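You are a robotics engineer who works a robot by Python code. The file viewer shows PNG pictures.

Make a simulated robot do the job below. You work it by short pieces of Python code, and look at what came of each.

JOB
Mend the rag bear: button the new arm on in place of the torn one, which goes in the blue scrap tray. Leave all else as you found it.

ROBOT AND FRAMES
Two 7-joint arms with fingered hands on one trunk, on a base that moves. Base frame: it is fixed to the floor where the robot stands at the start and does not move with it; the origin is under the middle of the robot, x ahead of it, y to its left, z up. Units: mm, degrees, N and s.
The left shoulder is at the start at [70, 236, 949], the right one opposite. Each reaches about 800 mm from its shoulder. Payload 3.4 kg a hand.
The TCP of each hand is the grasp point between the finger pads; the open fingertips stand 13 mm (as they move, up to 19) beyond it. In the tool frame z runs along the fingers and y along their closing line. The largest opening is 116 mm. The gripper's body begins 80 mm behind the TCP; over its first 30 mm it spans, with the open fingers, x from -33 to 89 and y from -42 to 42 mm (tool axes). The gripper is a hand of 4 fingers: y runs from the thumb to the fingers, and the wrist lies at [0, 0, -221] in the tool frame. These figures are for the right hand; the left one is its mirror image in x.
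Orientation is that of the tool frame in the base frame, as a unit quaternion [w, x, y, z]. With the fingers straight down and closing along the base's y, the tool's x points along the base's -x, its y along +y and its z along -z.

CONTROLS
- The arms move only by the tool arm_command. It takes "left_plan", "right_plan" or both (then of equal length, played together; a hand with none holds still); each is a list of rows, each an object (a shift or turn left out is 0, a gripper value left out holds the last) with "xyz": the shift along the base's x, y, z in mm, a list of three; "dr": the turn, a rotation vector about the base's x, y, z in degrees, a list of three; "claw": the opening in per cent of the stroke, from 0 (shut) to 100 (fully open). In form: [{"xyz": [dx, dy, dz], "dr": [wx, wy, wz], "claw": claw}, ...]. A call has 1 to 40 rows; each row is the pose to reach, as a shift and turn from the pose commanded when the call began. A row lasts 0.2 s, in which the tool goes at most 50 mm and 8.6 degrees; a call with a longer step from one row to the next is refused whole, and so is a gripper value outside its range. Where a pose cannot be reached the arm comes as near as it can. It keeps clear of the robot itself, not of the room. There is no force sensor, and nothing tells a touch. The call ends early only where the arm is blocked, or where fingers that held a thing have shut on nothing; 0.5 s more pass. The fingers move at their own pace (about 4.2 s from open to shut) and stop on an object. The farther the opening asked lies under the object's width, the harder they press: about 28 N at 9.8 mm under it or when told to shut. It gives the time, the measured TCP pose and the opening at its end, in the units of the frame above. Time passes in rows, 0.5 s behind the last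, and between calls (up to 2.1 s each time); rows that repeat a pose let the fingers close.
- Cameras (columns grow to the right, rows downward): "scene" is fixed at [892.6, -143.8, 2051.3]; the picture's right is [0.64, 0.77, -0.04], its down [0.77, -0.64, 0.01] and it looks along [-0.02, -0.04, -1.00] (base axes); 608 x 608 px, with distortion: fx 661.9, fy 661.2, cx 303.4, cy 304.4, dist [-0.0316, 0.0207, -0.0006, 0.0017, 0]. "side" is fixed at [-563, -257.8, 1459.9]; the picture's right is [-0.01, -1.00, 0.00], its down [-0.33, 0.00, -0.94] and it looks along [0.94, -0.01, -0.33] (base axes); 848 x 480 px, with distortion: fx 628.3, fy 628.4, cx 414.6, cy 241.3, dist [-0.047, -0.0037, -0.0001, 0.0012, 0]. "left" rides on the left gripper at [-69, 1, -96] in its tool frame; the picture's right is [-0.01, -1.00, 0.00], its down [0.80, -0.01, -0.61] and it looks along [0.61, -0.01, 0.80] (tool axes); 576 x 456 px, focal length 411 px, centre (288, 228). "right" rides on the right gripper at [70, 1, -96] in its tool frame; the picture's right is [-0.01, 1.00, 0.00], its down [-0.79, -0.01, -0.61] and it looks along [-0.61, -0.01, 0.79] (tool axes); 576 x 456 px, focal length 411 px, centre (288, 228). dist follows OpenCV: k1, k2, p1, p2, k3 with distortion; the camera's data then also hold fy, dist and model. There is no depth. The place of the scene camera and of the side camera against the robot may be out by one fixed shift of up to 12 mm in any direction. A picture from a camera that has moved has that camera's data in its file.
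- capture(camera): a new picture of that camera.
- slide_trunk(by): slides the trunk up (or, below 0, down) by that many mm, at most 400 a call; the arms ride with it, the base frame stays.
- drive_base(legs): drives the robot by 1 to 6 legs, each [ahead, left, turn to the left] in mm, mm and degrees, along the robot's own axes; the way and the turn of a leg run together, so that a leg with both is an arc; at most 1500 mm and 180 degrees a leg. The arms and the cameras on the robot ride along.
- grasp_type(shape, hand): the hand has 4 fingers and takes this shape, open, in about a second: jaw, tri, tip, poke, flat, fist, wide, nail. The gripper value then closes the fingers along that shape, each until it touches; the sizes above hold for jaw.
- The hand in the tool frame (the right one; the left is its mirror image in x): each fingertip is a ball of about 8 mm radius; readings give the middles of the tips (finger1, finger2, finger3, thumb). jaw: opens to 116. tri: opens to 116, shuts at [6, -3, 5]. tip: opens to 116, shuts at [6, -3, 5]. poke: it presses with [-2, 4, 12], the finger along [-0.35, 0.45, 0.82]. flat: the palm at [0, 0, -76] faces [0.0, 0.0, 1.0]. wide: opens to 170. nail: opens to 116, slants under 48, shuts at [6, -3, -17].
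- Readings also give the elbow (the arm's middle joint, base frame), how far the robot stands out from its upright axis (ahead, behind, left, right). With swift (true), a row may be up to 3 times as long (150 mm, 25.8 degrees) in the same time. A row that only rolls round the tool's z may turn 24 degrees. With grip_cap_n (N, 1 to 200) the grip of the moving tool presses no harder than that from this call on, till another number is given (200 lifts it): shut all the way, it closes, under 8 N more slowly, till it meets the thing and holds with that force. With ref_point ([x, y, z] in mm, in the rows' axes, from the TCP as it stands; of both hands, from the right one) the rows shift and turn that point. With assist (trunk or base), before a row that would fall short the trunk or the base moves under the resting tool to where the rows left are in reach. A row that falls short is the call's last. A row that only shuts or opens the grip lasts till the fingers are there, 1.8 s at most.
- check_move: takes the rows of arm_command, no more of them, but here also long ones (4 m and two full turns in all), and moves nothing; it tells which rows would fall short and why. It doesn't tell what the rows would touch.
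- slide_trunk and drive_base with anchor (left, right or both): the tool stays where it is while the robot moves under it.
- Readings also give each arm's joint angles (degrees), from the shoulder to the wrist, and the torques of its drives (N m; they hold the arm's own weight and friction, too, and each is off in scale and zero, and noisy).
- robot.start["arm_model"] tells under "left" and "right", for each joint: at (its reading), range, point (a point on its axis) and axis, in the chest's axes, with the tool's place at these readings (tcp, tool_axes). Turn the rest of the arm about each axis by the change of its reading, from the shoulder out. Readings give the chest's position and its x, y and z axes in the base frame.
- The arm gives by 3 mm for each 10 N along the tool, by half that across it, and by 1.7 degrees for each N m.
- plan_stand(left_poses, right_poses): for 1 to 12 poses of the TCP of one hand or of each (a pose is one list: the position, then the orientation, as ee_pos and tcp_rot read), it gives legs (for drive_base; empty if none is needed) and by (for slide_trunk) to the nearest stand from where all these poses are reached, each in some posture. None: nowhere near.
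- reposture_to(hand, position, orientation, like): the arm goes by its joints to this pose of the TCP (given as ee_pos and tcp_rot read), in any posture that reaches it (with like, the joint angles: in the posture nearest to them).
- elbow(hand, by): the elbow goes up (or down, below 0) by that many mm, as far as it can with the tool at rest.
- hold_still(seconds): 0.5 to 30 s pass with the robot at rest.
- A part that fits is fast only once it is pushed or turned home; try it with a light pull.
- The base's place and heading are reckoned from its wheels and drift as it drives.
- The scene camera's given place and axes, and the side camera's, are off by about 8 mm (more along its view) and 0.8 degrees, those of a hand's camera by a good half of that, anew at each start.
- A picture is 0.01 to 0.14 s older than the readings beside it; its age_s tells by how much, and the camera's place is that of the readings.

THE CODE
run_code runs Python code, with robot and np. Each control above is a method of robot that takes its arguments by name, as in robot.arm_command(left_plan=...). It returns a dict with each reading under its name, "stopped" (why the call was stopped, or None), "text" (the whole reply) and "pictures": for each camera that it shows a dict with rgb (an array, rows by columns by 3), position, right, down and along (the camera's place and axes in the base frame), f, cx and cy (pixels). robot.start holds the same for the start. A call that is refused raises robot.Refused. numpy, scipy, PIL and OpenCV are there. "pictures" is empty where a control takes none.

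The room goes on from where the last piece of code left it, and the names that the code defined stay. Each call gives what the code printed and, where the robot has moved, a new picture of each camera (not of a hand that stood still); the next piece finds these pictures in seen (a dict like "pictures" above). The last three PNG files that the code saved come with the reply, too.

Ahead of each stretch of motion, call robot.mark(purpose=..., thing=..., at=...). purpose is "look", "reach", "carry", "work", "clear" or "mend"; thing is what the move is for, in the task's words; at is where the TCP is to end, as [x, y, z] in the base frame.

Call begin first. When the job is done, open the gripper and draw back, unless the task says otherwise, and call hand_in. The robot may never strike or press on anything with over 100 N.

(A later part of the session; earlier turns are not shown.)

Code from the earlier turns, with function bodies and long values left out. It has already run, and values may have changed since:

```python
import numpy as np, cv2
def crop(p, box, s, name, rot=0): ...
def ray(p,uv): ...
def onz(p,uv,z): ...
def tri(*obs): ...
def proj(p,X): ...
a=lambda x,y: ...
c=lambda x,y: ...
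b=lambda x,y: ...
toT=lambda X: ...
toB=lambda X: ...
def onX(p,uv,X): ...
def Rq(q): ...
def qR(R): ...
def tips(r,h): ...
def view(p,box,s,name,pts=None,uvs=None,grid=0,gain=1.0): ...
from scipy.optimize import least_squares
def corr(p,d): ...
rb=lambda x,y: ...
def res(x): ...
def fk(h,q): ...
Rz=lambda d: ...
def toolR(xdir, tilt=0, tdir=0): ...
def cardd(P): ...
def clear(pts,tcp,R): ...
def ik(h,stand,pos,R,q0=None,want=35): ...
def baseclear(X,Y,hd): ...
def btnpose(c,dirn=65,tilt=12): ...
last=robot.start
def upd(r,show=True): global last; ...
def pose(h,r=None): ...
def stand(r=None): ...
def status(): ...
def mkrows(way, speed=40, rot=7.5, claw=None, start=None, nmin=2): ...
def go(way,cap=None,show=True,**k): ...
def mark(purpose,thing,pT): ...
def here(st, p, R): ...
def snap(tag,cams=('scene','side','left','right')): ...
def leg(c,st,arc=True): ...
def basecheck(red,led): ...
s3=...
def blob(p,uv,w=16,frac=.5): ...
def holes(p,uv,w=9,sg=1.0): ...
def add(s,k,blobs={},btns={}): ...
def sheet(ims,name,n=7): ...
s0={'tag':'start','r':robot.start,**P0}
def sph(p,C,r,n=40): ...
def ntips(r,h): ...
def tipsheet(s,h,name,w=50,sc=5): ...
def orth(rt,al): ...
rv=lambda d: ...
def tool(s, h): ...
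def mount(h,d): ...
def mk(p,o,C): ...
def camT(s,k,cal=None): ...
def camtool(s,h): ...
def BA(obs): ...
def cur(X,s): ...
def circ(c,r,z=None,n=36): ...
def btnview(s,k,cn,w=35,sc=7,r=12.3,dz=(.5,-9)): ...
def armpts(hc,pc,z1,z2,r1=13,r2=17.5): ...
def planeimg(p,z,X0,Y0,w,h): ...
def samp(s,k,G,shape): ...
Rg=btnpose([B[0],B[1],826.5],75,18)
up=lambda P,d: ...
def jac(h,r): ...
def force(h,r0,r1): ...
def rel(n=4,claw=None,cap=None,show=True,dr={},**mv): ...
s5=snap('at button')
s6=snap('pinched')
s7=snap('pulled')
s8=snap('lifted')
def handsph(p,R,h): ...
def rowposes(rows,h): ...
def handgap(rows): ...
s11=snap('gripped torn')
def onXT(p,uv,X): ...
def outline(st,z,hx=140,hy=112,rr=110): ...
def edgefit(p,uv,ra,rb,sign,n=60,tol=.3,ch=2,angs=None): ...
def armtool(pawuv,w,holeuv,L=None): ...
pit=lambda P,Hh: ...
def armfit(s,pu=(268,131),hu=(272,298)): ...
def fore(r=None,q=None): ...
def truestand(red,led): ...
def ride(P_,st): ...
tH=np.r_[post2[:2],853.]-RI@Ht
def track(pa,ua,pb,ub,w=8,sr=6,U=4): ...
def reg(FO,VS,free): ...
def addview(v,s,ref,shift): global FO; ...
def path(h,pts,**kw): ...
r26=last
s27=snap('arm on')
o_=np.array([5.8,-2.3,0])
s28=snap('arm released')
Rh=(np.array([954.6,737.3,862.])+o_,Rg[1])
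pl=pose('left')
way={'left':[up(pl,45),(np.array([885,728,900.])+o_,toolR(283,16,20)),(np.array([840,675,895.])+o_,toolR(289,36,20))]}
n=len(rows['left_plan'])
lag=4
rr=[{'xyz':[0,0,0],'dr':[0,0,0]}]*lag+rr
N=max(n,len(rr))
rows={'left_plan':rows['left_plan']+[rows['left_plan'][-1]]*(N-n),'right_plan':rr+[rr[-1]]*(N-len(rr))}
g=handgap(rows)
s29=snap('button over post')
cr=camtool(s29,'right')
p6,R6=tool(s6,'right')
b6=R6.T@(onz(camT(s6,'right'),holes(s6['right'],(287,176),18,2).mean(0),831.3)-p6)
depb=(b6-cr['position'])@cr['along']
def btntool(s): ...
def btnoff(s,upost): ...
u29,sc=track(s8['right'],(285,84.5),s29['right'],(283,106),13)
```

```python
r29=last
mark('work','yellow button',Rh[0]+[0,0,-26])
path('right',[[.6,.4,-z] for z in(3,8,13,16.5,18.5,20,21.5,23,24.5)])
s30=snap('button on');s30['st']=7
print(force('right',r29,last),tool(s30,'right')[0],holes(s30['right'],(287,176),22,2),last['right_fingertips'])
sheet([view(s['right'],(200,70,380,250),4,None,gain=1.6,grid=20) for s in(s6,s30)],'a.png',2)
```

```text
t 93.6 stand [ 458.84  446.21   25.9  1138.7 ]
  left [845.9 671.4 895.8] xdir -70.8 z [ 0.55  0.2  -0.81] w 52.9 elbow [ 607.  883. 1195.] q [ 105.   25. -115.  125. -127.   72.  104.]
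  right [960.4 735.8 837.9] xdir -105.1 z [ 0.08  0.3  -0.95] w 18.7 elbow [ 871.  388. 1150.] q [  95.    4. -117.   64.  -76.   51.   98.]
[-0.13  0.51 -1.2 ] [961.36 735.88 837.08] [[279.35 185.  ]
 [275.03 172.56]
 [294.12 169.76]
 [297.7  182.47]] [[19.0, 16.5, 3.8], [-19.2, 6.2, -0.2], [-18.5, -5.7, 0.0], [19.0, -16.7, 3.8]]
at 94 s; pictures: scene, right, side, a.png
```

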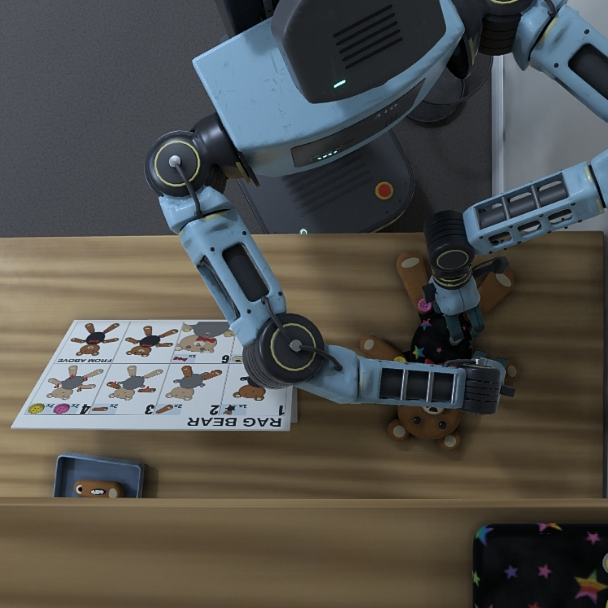

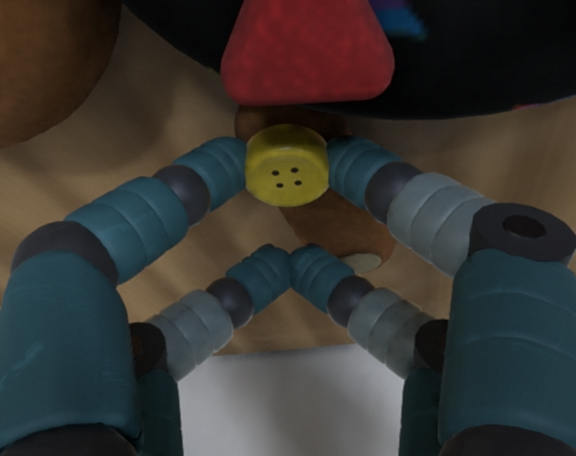

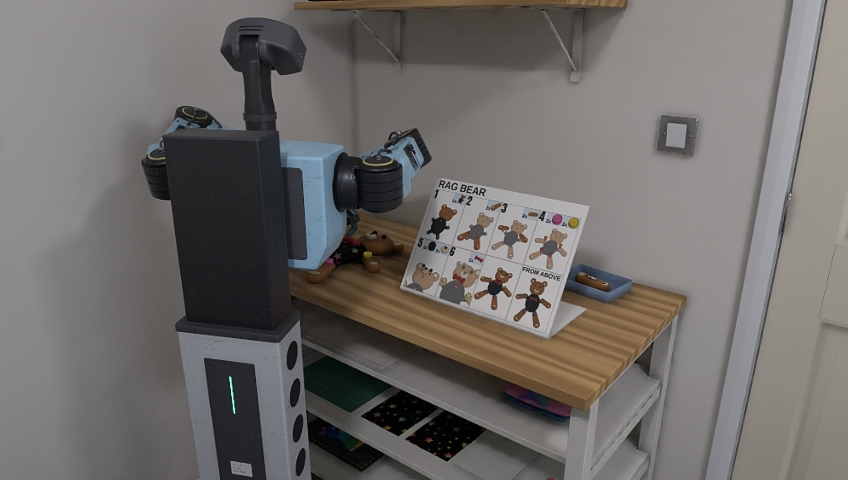

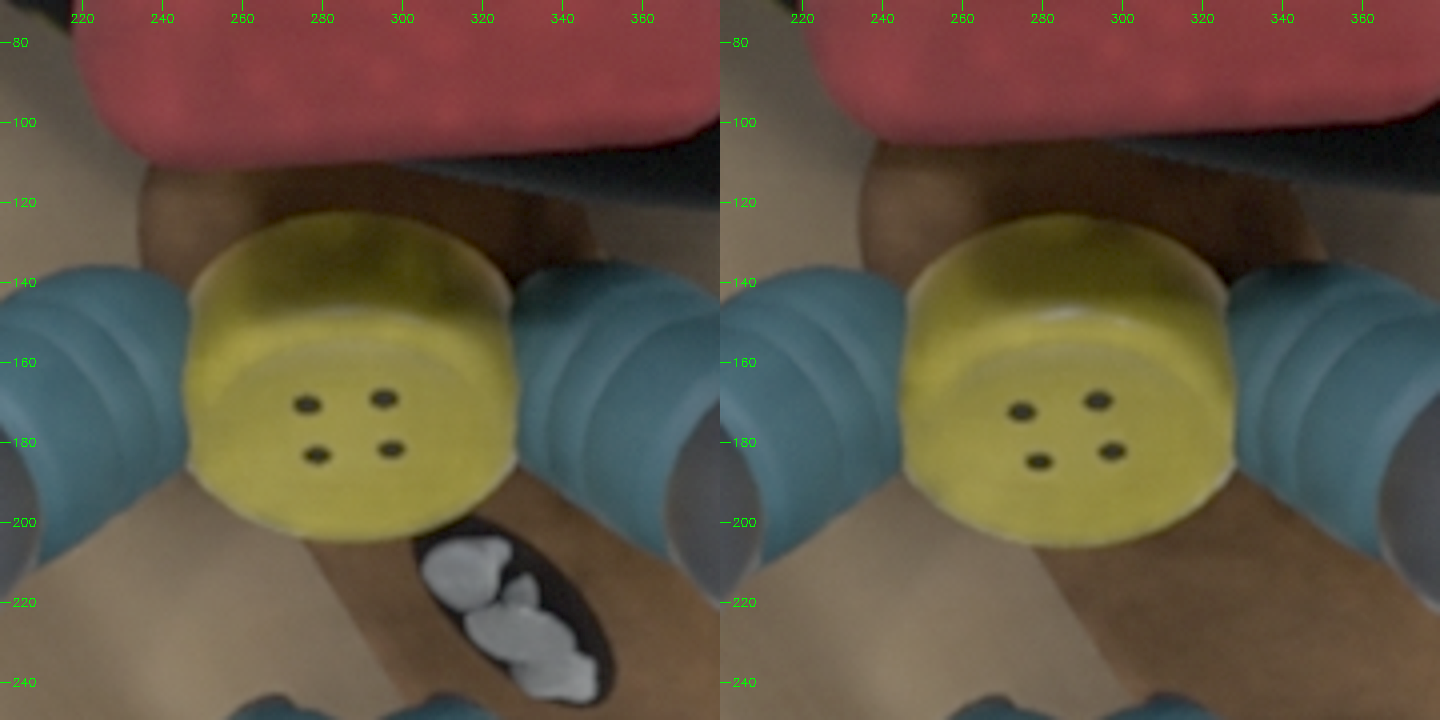

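```python
path('right',[[0,0,-z] for z in(1.3,2.6,3.9,5,5.8)])
s31=snap('button pressed');s31['st']=7
print(force('right',r29,last),tool(s31,'right')[0],holes(s31['right'],(287,180),22,2),last['right_fingertips'])
sheet([view(s['right'],(200,70,380,250),4,None,gain=1.6,grid=20) for s in(s6,s31)],'a.png',2)
sheet([view(s['left'],(320,10,440,130),6,None,gain=1.5,grid=20) for s in(s30,s31)],'b.png',2)
```

```text
t 95.2 stand [ 458.84  446.21   25.9  1139.3 ]
  left [847.4 670.7 894.2] xdir -70.8 z [ 0.55  0.2  -0.81] w 52.9 elbow [ 606.  881. 1196.] q [ 105.   25. -115.  125. -127.   72.  104.]
  right [960.2 735.  835.7] xdir -105.2 z [ 0.08  0.3  -0.95] w 19.0 elbow [ 872.  392. 1151.] q [  95.    4. -117.   63.  -76.   51.   98.]
[  1.14   3.92 -11.6 ] [960.84 734.89 835.81] [[274.89 173.01]
 [279.37 185.38]
 [293.95 170.26]
 [297.64 182.79]] [[19.1, 16.4, 3.9], [-19.2, 6.2, -0.2], [-18.5, -5.7, 0.0], [17.5, -16.9, 4.4]]
at 95 s; pictures: scene, side, a.png, b.png
```

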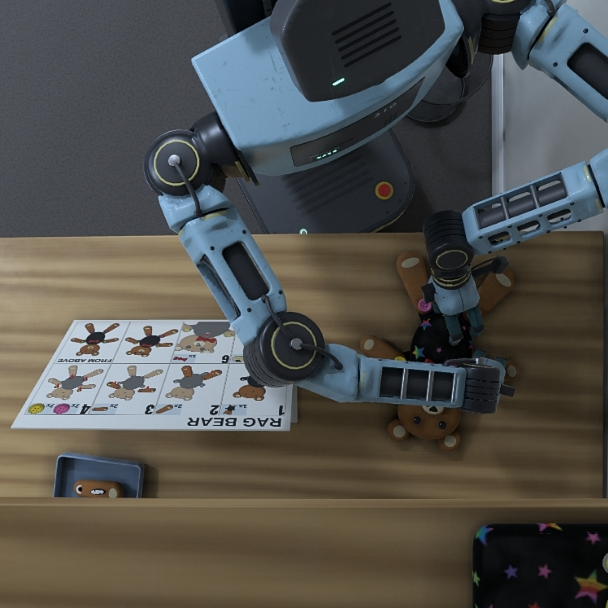

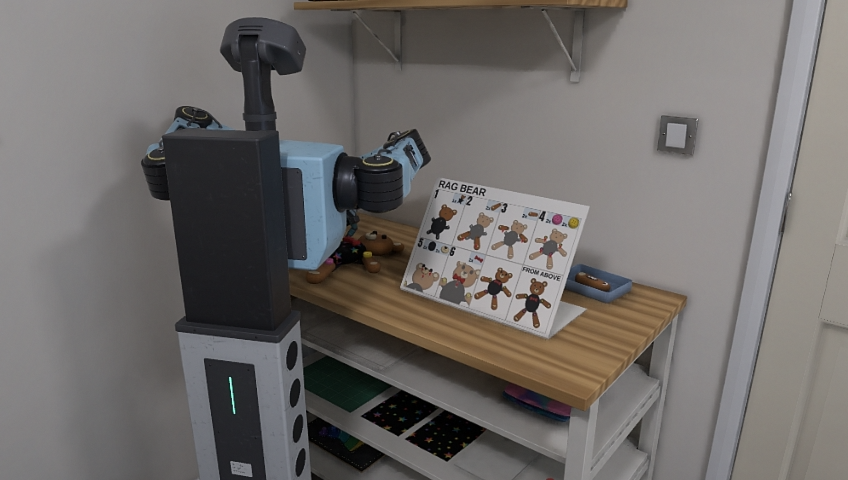

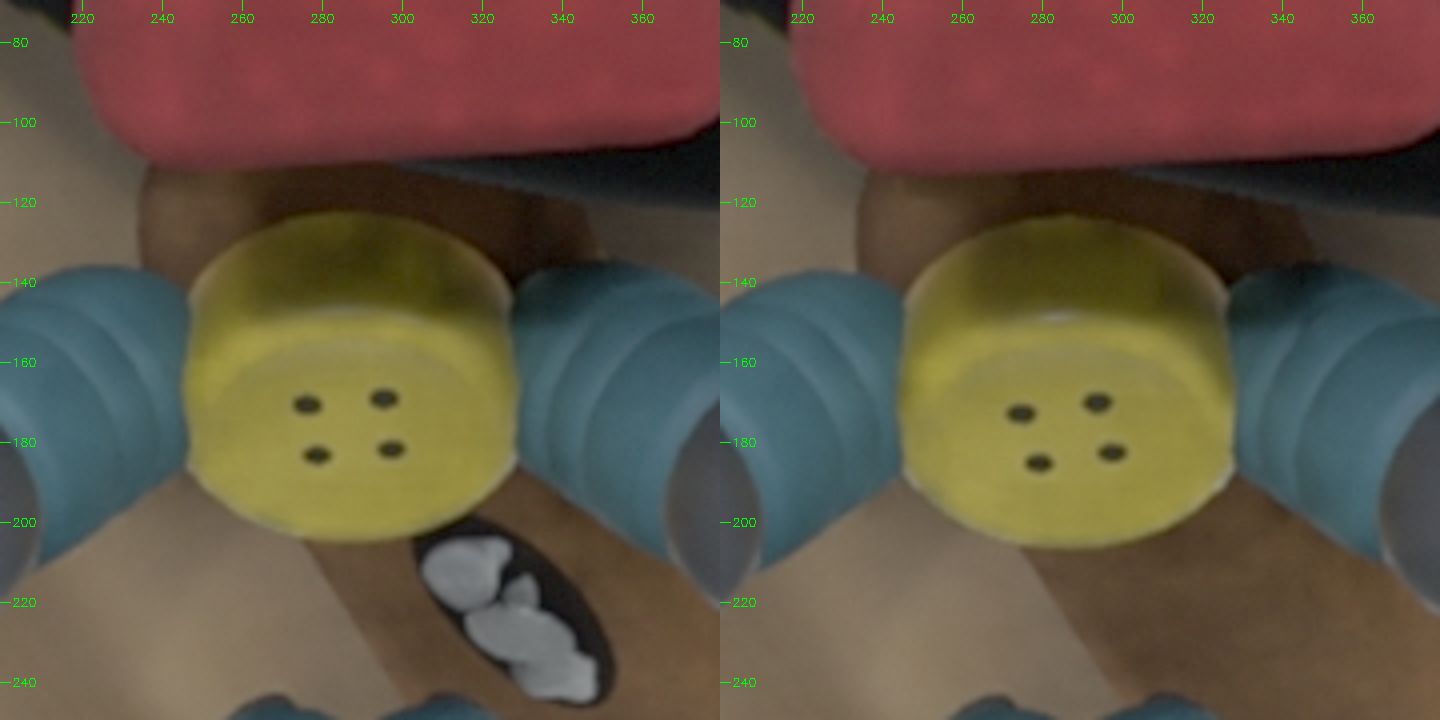

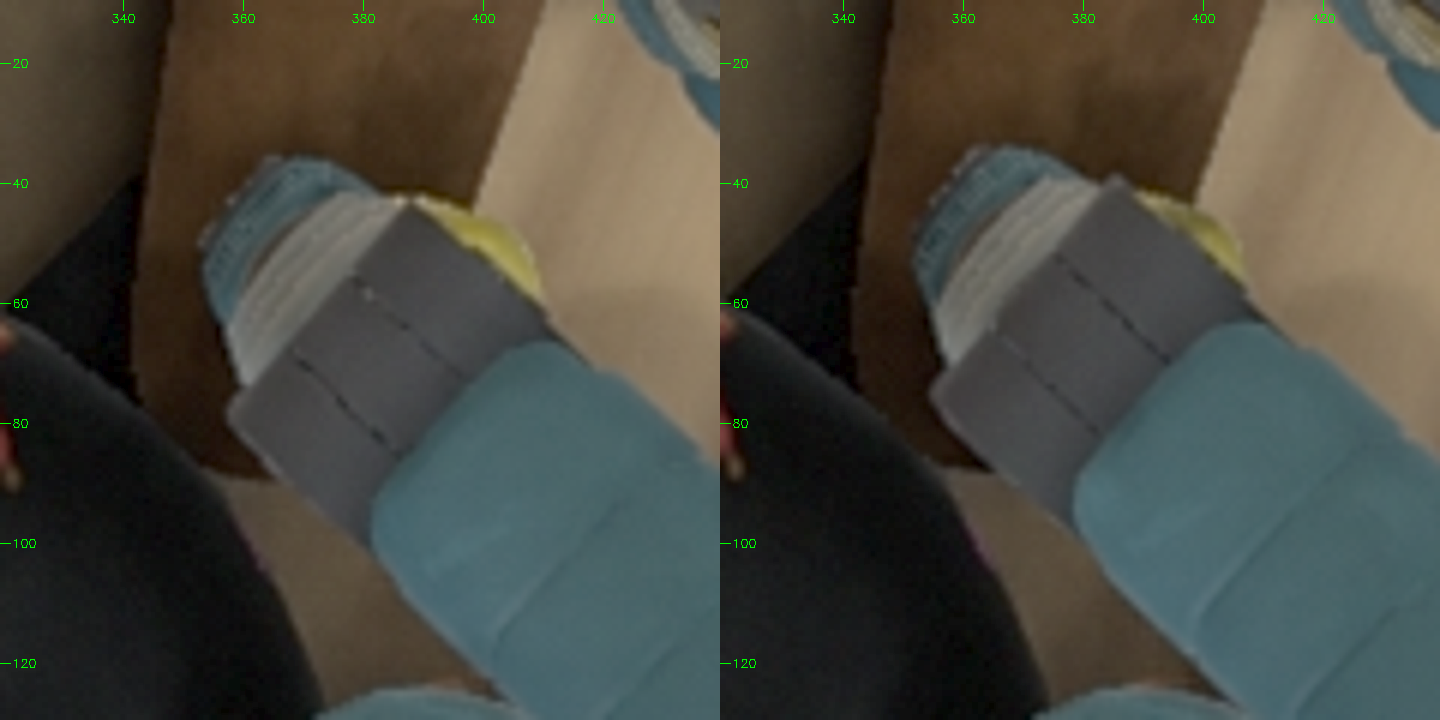

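```python
mark('work','yellow button',Rh[0]+[0,0,-23])
path('right',[[0,0,z] for z in(2,3.7,5,6.1,7)])
s32=snap('light pull');s32['st']=7
print(force('right',r29,last),tool(s32,'right')[0],holes(s32['right'],(287,180),22,2).mean(0))
for s in(s30,s31,s32):print(s['tag'],[track(s6['right'],u,s['right'],u,10,14)[0]-u for u in((228,103),(382,97),(412,34))],holes(s['right'],(287,180),22,2).mean(0)-holes(s6['right'],(287,180),22,2).mean(0))
for s in(s31,s32):print('left',[track(s30['left'],u,s['left'],u,12,8)[0]-u for u in((247,91),(305,68),(294,198),(280,285))])
sheet([view(s['right'],(200,70,380,250),4,None,gain=1.6,grid=20) for s in(s31,s32)],'a.png',2)
```

```text
t 96.8 stand [ 458.92  446.28   25.9  1139.4 ]
  left [847.4 672.3 894.4] xdir -70.8 z [ 0.55  0.2  -0.81] w 52.9 elbow [ 606.  881. 1196.] q [ 105.   25. -115.  125. -127.   72.  104.]
  right [960.7 735.2 837.3] xdir -104.9 z [ 0.08  0.3  -0.95] w 18.7 elbow [ 868.  388. 1155.] q [  95.    4. -117.   64.  -76.   51.   98.]
[-0.6  -0.1   0.81] [960.96 735.63 837.51] [286.12 176.54]
button on [array([ 1.59, -6.1 ]), array([ 2.5 , -6.03]), array([ 2.25, -5.47])] [-0.49  1.11]
button pressed [array([-0.19,  1.51]), array([1.69, 1.2 ]), array([1.63, 1.12])] [-0.57  1.52]
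light pull [array([ 0.52, -0.46]), array([ 0.12, -0.39]), array([0.01, 0.05])] [-0.91  0.2 ]
left [array([ 0.44, -2.03]), array([ 0.51, -1.97]), array([ 0.5, -1.4]), array([ 0.37, -0.94])]
left [array([ 1.01, -2.12]), array([ 1.36, -2.2 ]), array([ 0.75, -1.21]), array([ 0.08, -1.04])]
at 97 s; pictures: scene, side, a.png
```

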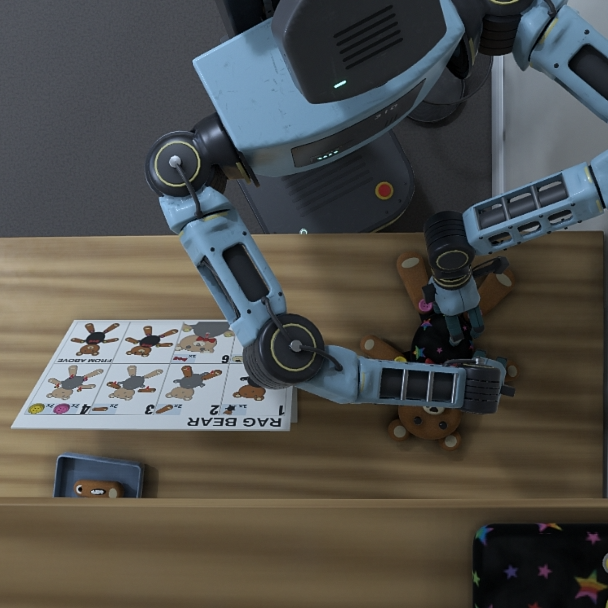

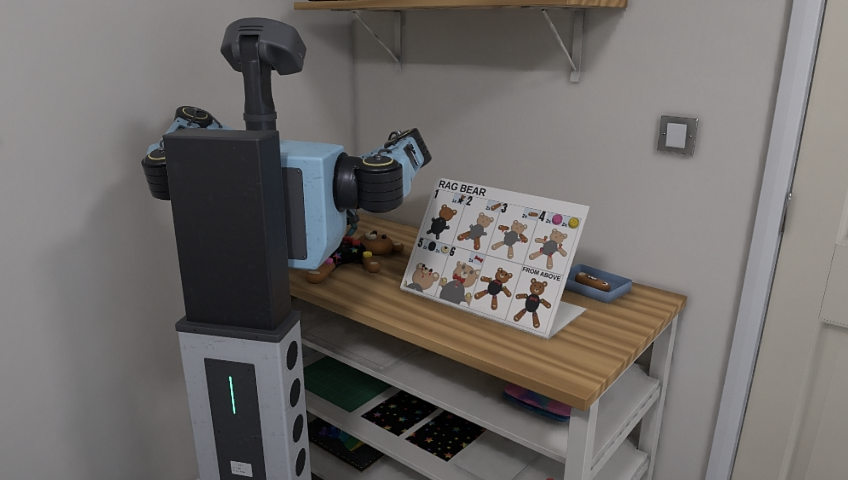

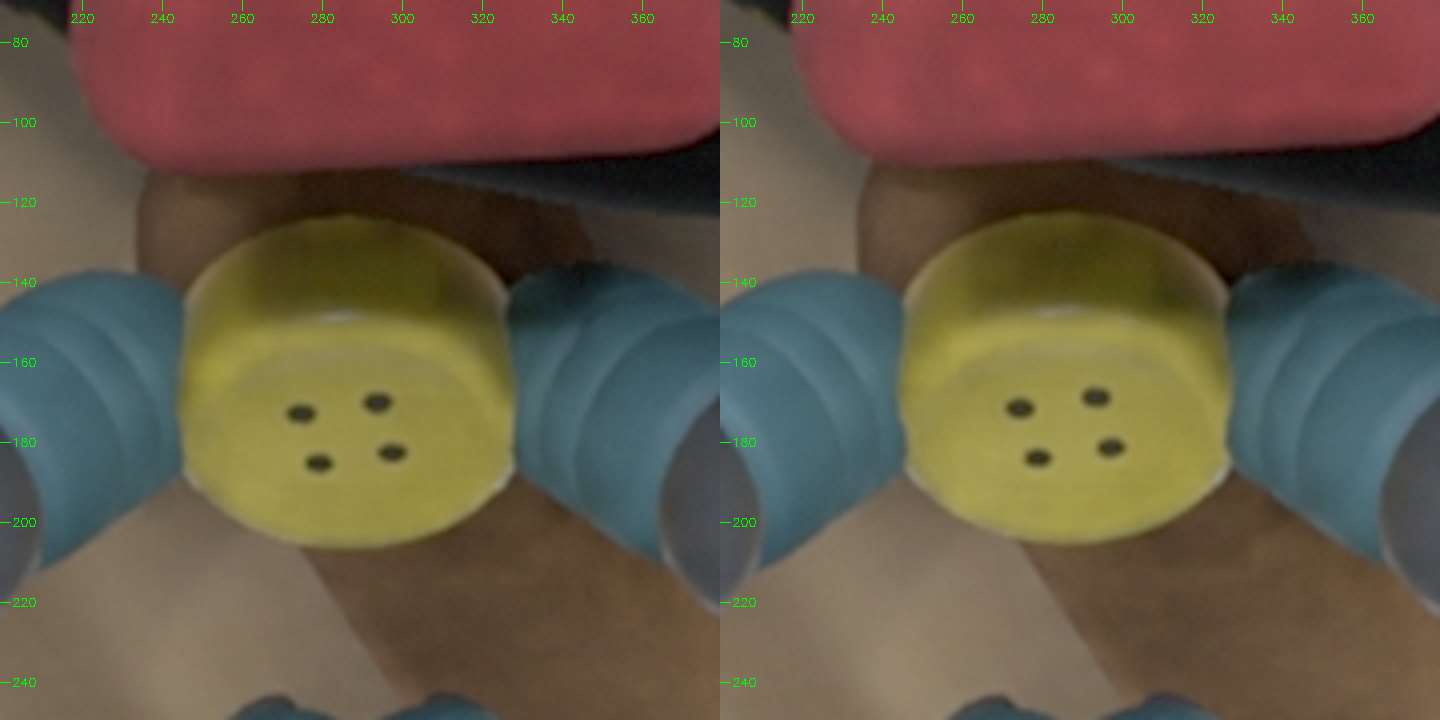

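```python
path('right',[[0,0,z] for z in(.8,1.5,2.2)])
s33=snap('light pull 2');s33['st']=7
print(force('right',r29,last),tool(s33,'right')[0])
for s in(s32,s33):print(s['tag'],[track(s6['right'],u,s['right'],u,10,16)[0]-u for u in((228,103),(382,97),(412,34))],holes(s['right'],(287,180),22,2).mean(0)-holes(s6['right'],(287,180),22,2).mean(0))
for s in(s31,s32,s33):print('left',[track(s30['left'],u,s['left'],u,12,10)[0]-u for u in((247,91),(305,68),(294,198),(280,285),(297,402))])
```

```text
t 97.8 stand [ 458.84  446.21   25.9  1139.4 ]
  left [847.5 672.  894.3] xdir -70.8 z [ 0.55  0.2  -0.81] w 52.9 elbow [ 606.  881. 1196.] q [ 105.   25. -115.  125. -127.   72.  104.]
  right [960.  734.4 839.3] xdir -105.1 z [ 0.08  0.3  -0.95] w 18.7 elbow [ 870.  386. 1155.] q [  96.    4. -117.   65.  -76.   51.   98.]
[-0.74 -0.8   2.69] [960.73 734.71 839.7 ]
light pull [array([ 0.52, -0.46]), array([ 0.12, -0.39]), array([0.01, 0.05])] [-0.91  0.2 ]
light pull 2 [array([ 2.41, -5.57]), array([ 2.63, -6.62]), array([ 1.7 , -4.68])] [ 0.15 -0.57]
left [array([ 0.44, -2.03]), array([ 0.51, -1.97]), array([ 0.5, -1.4]), array([ 0.37, -0.94]), array([ 0.05, -0.24])]
left [array([ 1.01, -2.12]), array([ 1.36, -2.2 ]), array([ 0.75, -1.21]), array([ 0.08, -1.04]), array([-0.32,  0.25])]
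left [array([ 1.49, -0.97]), array([ 2.61, -1.23]), array([ 0.98, -0.  ]), array([-0.  , -0.68]), array([-0.23,  0.27])]
at 98 s; pictures: scene, side
```

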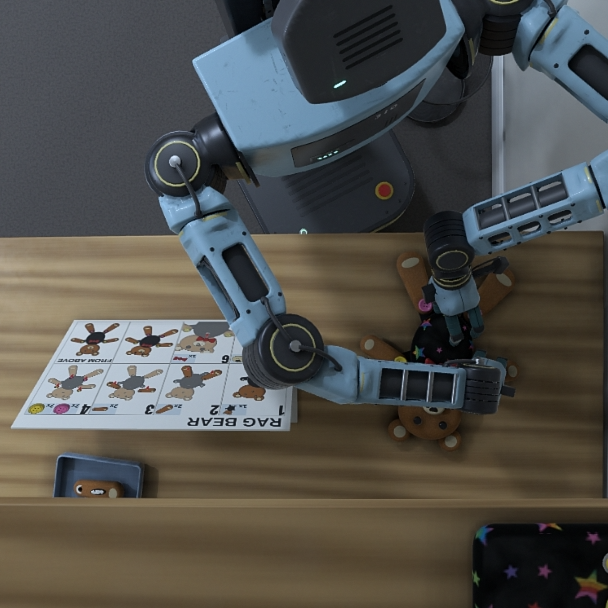

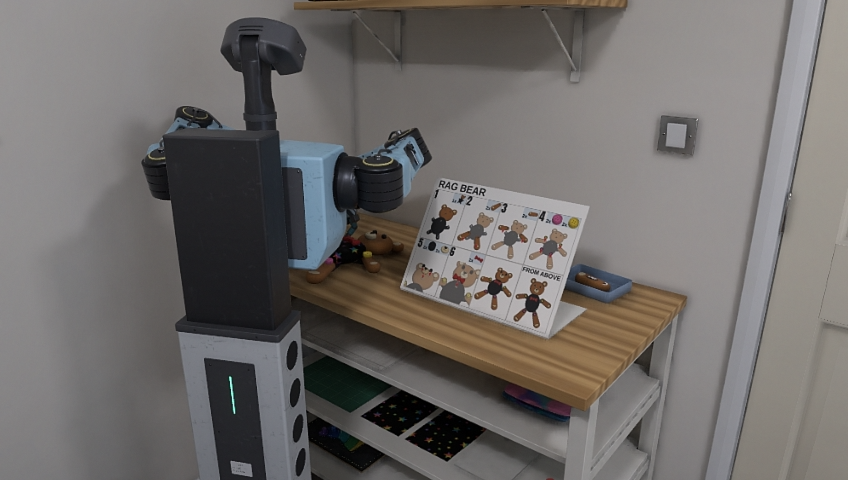

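```python
cl31=camT(s31,'left');cr31=camT(s31,'right')
FL=[((247,91),832),((305,68),826),((294,198),843),((276,155),843),((234,163),843),((280,285),831),((195,12),831),((120,238),831),((212,357),826),((198,230),832),((340,158),842),((406,226),862),((330,233),855),((277,250),835)]
FR=[((228,103),852),((382,97),852),((412,34),842),((238,122),812),((525,106),828),((372,262),826)]
sA=s31
for sB in(s32,s33):
    D_=[]
    for k,F_,cm in(('left',FL,cl31),('right',FR,cr31)):
        for u,z in F_:
            u2,sc=track(sA[k],u,sB[k],u,9,12)
            if sc>.9:D_.append((k,onz(cm,u,z),u2,1))
    for k,u,z,cm in[('left',(297,402),800,cl31),('left',(262,414),800,cl31)]:
        D_.append((k,onz(cm,u,z),track(sA[k],u,sB[k],u,9,8)[0],0))
    fing=onz(cl31,(364,36),825);fu=track(sA['left'],(364,36),sB['left'],(364,36),7,10)[0]
    Pq=np.array([956.5,719.5,826]);hb=[holes(s['right'],(287,180),22,2).mean(0) for s in(sA,sB)]
    def f(x):
        o=[]
        for k,X,u,m in D_:
            Y=(rv(x[3:6])@(X-Pq)+Pq+x[:3]) if m else X
            o+=list((proj(cl31 if k=='left' else cr31,Y-(x[6:9] if k=='left' else x[9:12]))[0]-u)/(.15 if k=='left' else .5))
        o+=list((proj(cl31,fing+x[9:12]-x[6:9])[0]-fu)/.4)
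        return np.r_[o,x[6:9]/.2,x[9:11]/1]
    so=least_squares(f,np.zeros(12),loss='soft_l1');sd=np.sqrt(np.diag(np.linalg.inv(so.jac.T@so.jac)))
    print(sB['tag'],'post moved',so.x[:3],'bear turned',so.x[3:6],'hand moved',so.x[9:],'sd',sd[[2,11]],'cost',so.cost,'button px',hb[1]-hb[0])
sheet([view(s['right'],(200,70,420,290),3.2,None,gain=1.8,grid=20) for s in(s31,s33)],'a.png',2)
```

```text
light pull post moved [-0.23  0.4   0.64] bear turned [ 0.23  0.06 -0.04] hand moved [-0.38  0.06  1.39] sd [0.24 0.26] cost 15.748483866577848 button px [-0.34 -1.32]
light pull 2 post moved [-0.47  0.14  2.38] bear turned [ 0.74 -0.34 -0.02] hand moved [-0.27  0.08  3.18] sd [0.24 0.26] cost 29.383072494489635 button px [ 0.72 -2.09]
at 98 s; pictures: a.png
```

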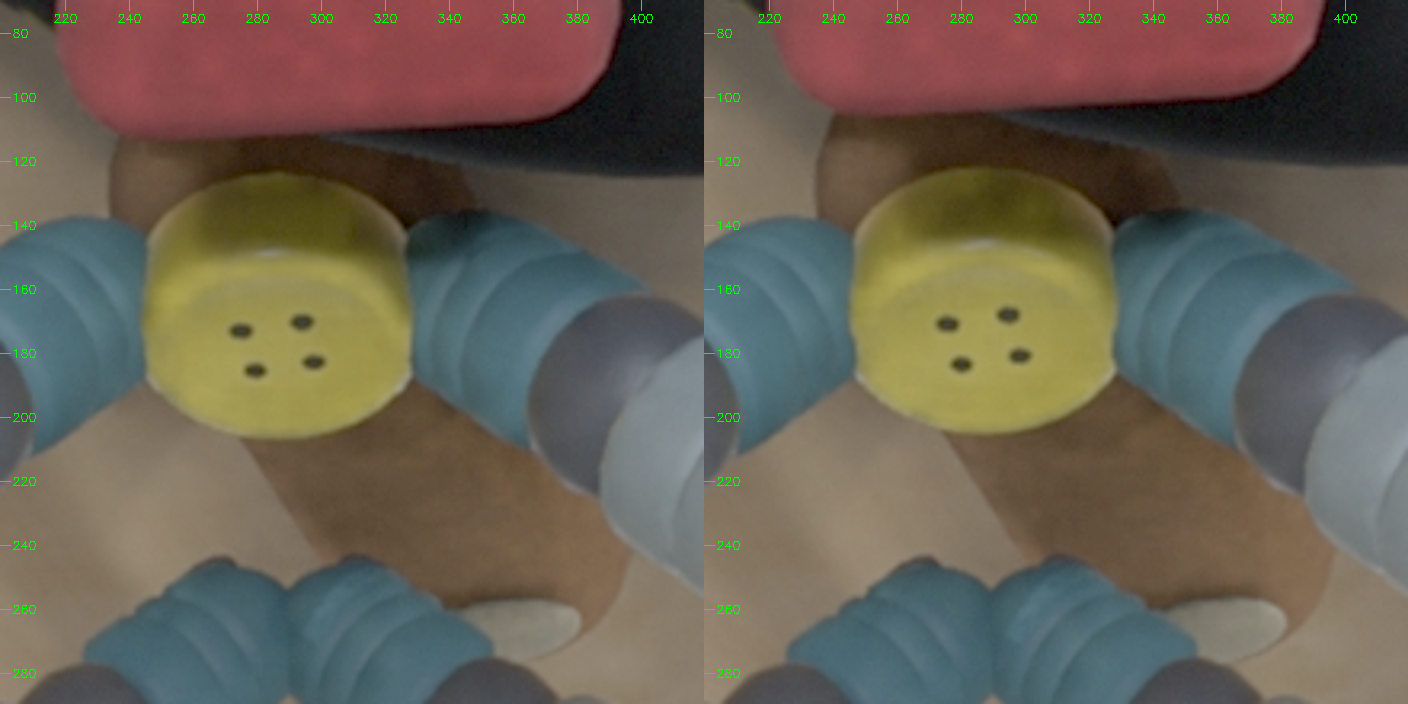

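```python
mark('work','yellow button',Rh[0]+[0,0,-26])
path('right',[[0,0,-z] for z in(1.8,3.6,5.3,6.6)])
print(force('right',r29,last))
Rend=(np.array([935,690,965.]),Rg[1])
mark('clear','yellow button',Rend[0])
upd(robot.arm_command(right_plan=[{'claw':35}]))
s34=snap('button released');s34['st']=7
assert last['right_grip_width']>35
pr=pose('right');pl=pose('left')
way={'right':[up(pr,45),Rend],'left':[(np.array([825,635,985.]),pl[1])]}
g=handgap(mkrows(way,speed=22));print(g,ik('left',stand(),*way['left'][0],last['left_joint angles'],want=-100));assert g.min()>5
go(way,speed=22)
s35=snap('end');s35['st']=7
sheet([view(s['right'],(200,70,420,290),3.2,None,gain=1.6,grid=20) for s in(s5,s34)],'a.png',2)
for s in(s34,):print([track(s5['right'],u,s['right'],u,10,16)[0]-u for u in((226,101),(380,95),(410,32))],holes(s['right'],(286,177),22,2).mean(0)-holes(s5['right'],(286,177),22,2).mean(0))
```

```text
t 98.9 stand [ 458.84  446.21   25.9  1140.6 ]
  left [846.9 672.  894.5] xdir -70.8 z [ 0.55  0.2  -0.81] w 52.9 elbow [ 606.  881. 1196.] q [ 105.   25. -115.  125. -127.   72.  104.]
  right [960.2 735.9 836. ] xdir -105.1 z [ 0.08  0.3  -0.95] w 18.8 elbow [ 870.  391. 1151.] q [  95.    4. -117.   64.  -76.   51.   98.]
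[ 1.05  1.84 -7.82]
t 100.3 stand [ 458.84  446.21   25.9  1139.3 ]
  left [847.4 672.2 894.3] xdir -70.8 z [ 0.55  0.2  -0.81] w 52.9 elbow [ 606.  881. 1196.] q [ 105.   25. -115.  125. -127.   72.  104.]
  right [960.9 735.1 834.6] xdir -105.1 z [ 0.08  0.3  -0.95] w 41.0 elbow [ 866.  391. 1150.] q [  95.    4. -117.   64.  -76.   51.   98.]
[24. 30. 33. 33. 27. 18. 12.] {'err': 0.0, 'q': array([ 113.,   23., -103.,  128., -111.,   80.,  102.]), 'elbow': array([ 599.,  868., 1238.]), 'sh': array([ 416.,  688., 1140.]), 'cl': array([204.,  46., 346.])}
t 102.3 stand [ 458.84  446.21   25.9  1139.3 ]
  left [824.  634.  984.5] xdir -70.8 z [ 0.55  0.2  -0.81] w 52.9 elbow [ 603.  868. 1240.] q [ 114.   23. -102.  129. -110.   81.  103.]
  right [935.  689.9 963.9] xdir -105.1 z [ 0.08  0.3  -0.95] w 41.2 elbow [ 877.  326. 1232.] q [ 112.   18. -112.   86.  -72.   60.  105.]
[array([ 5.02, 12.23]), array([10.53, 14.53]), array([10.45, 12.84])] [4.79 9.04]
at 102 s; pictures: scene, right, left, side, a.png
```

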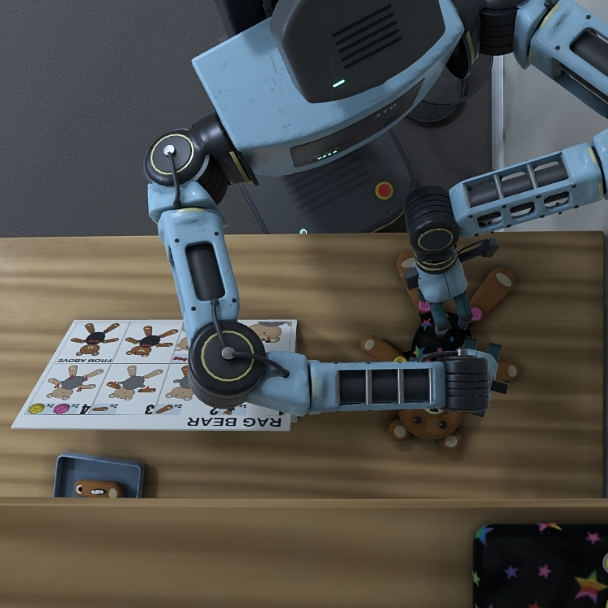

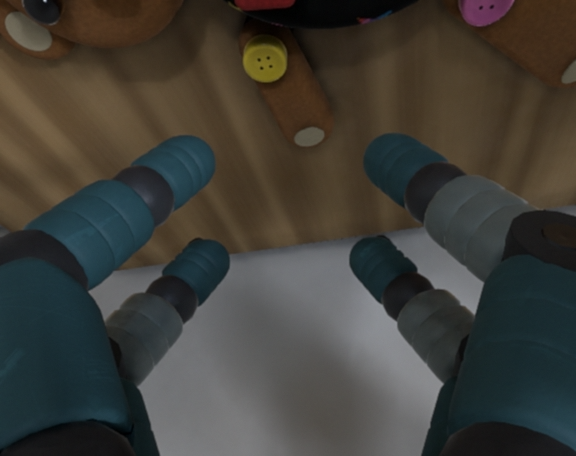

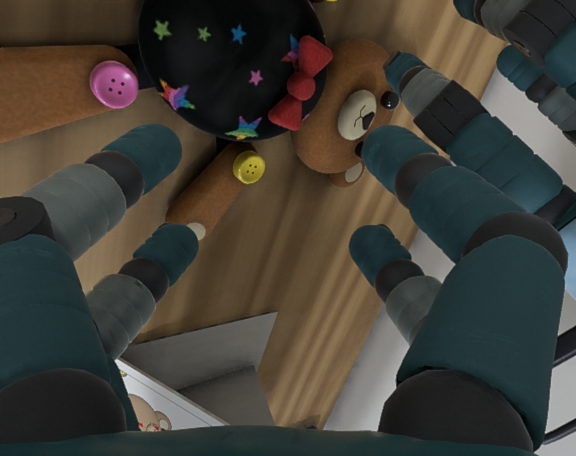

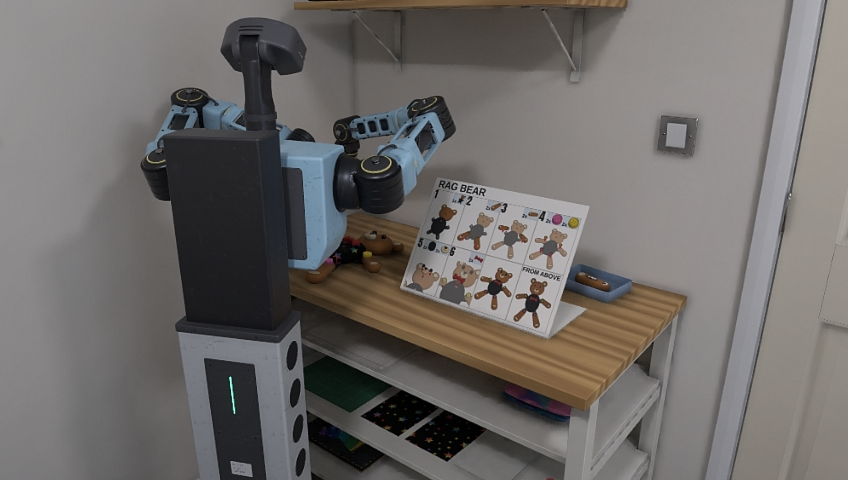

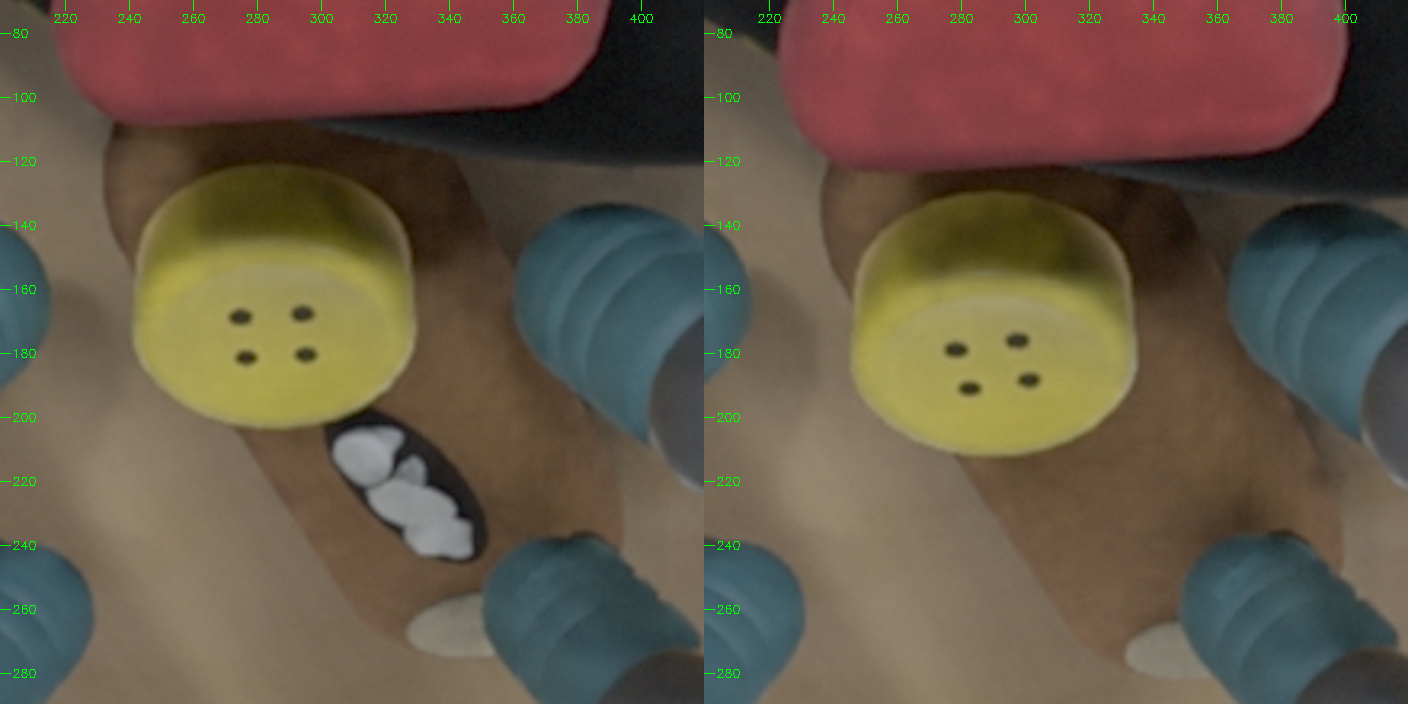

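```python
for n,u in dict(snout=(433,405),ear=(399,431),paw=(368,344),foot=(503,279),card=(15,426),card2=(76,322),tray=(59,457),tray2=(142,465),bin=(443,9)).items():
    u2,sc=track(s0['scene'],u,s35['scene'],u,8,8);print(n,None if u2 is None else (u2-u).round(1),round(float(sc),2))
c35=camT(s35,'right');bt=onz(c35,holes(s35['right'],(265,62),10).mean(0),831.5);pw=onz(c35,blob(s35['right'],(309,136),20),826)
print(bt,pw,np.degrees(np.arctan2(*(pw-bt)[[1,0]])))
sheet([view(s3['right'],(210,0,390,180),4,None,gain=1.6),view(s35['right'],(190,0,370,180),4,None,gain=1.6)],'a.png',2)
```

```text
snout [1.2 0.9] 0.65
ear [0.9 0.6] 0.98
paw [0.3 0.6] 0.99
foot [ 0.5 -0. ] 0.99
card [0. 0.] 1.0
card2 [ 0.1 -0.1] 1.0
tray [0.1 0. ] 1.0
tray2 [-0.   0.1] 1.0
bin None 0.0
[956.74 719.78 831.5 ] [946.82 784.67 826.  ] 98.69871721401653
at 102 s; pictures: a.png
```

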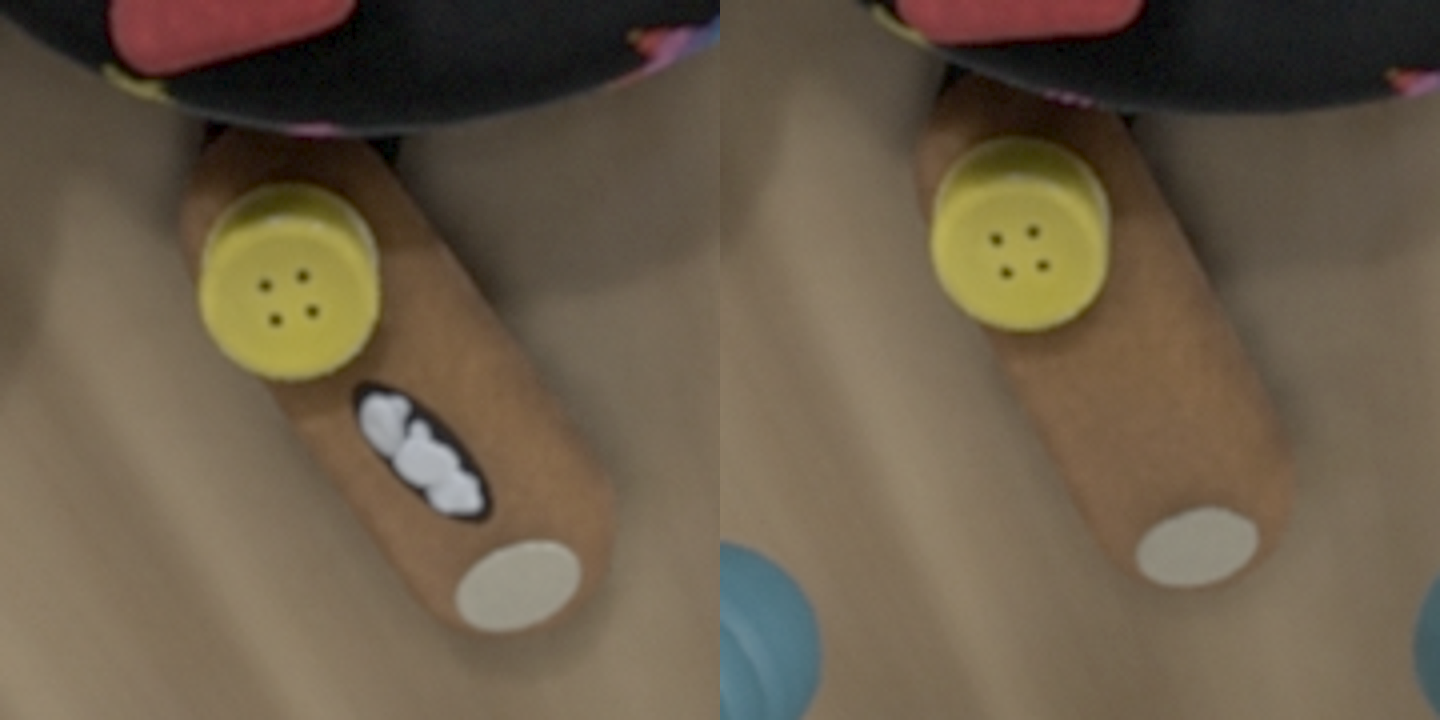

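Request:
hand_in()

```text
Handed in.
```

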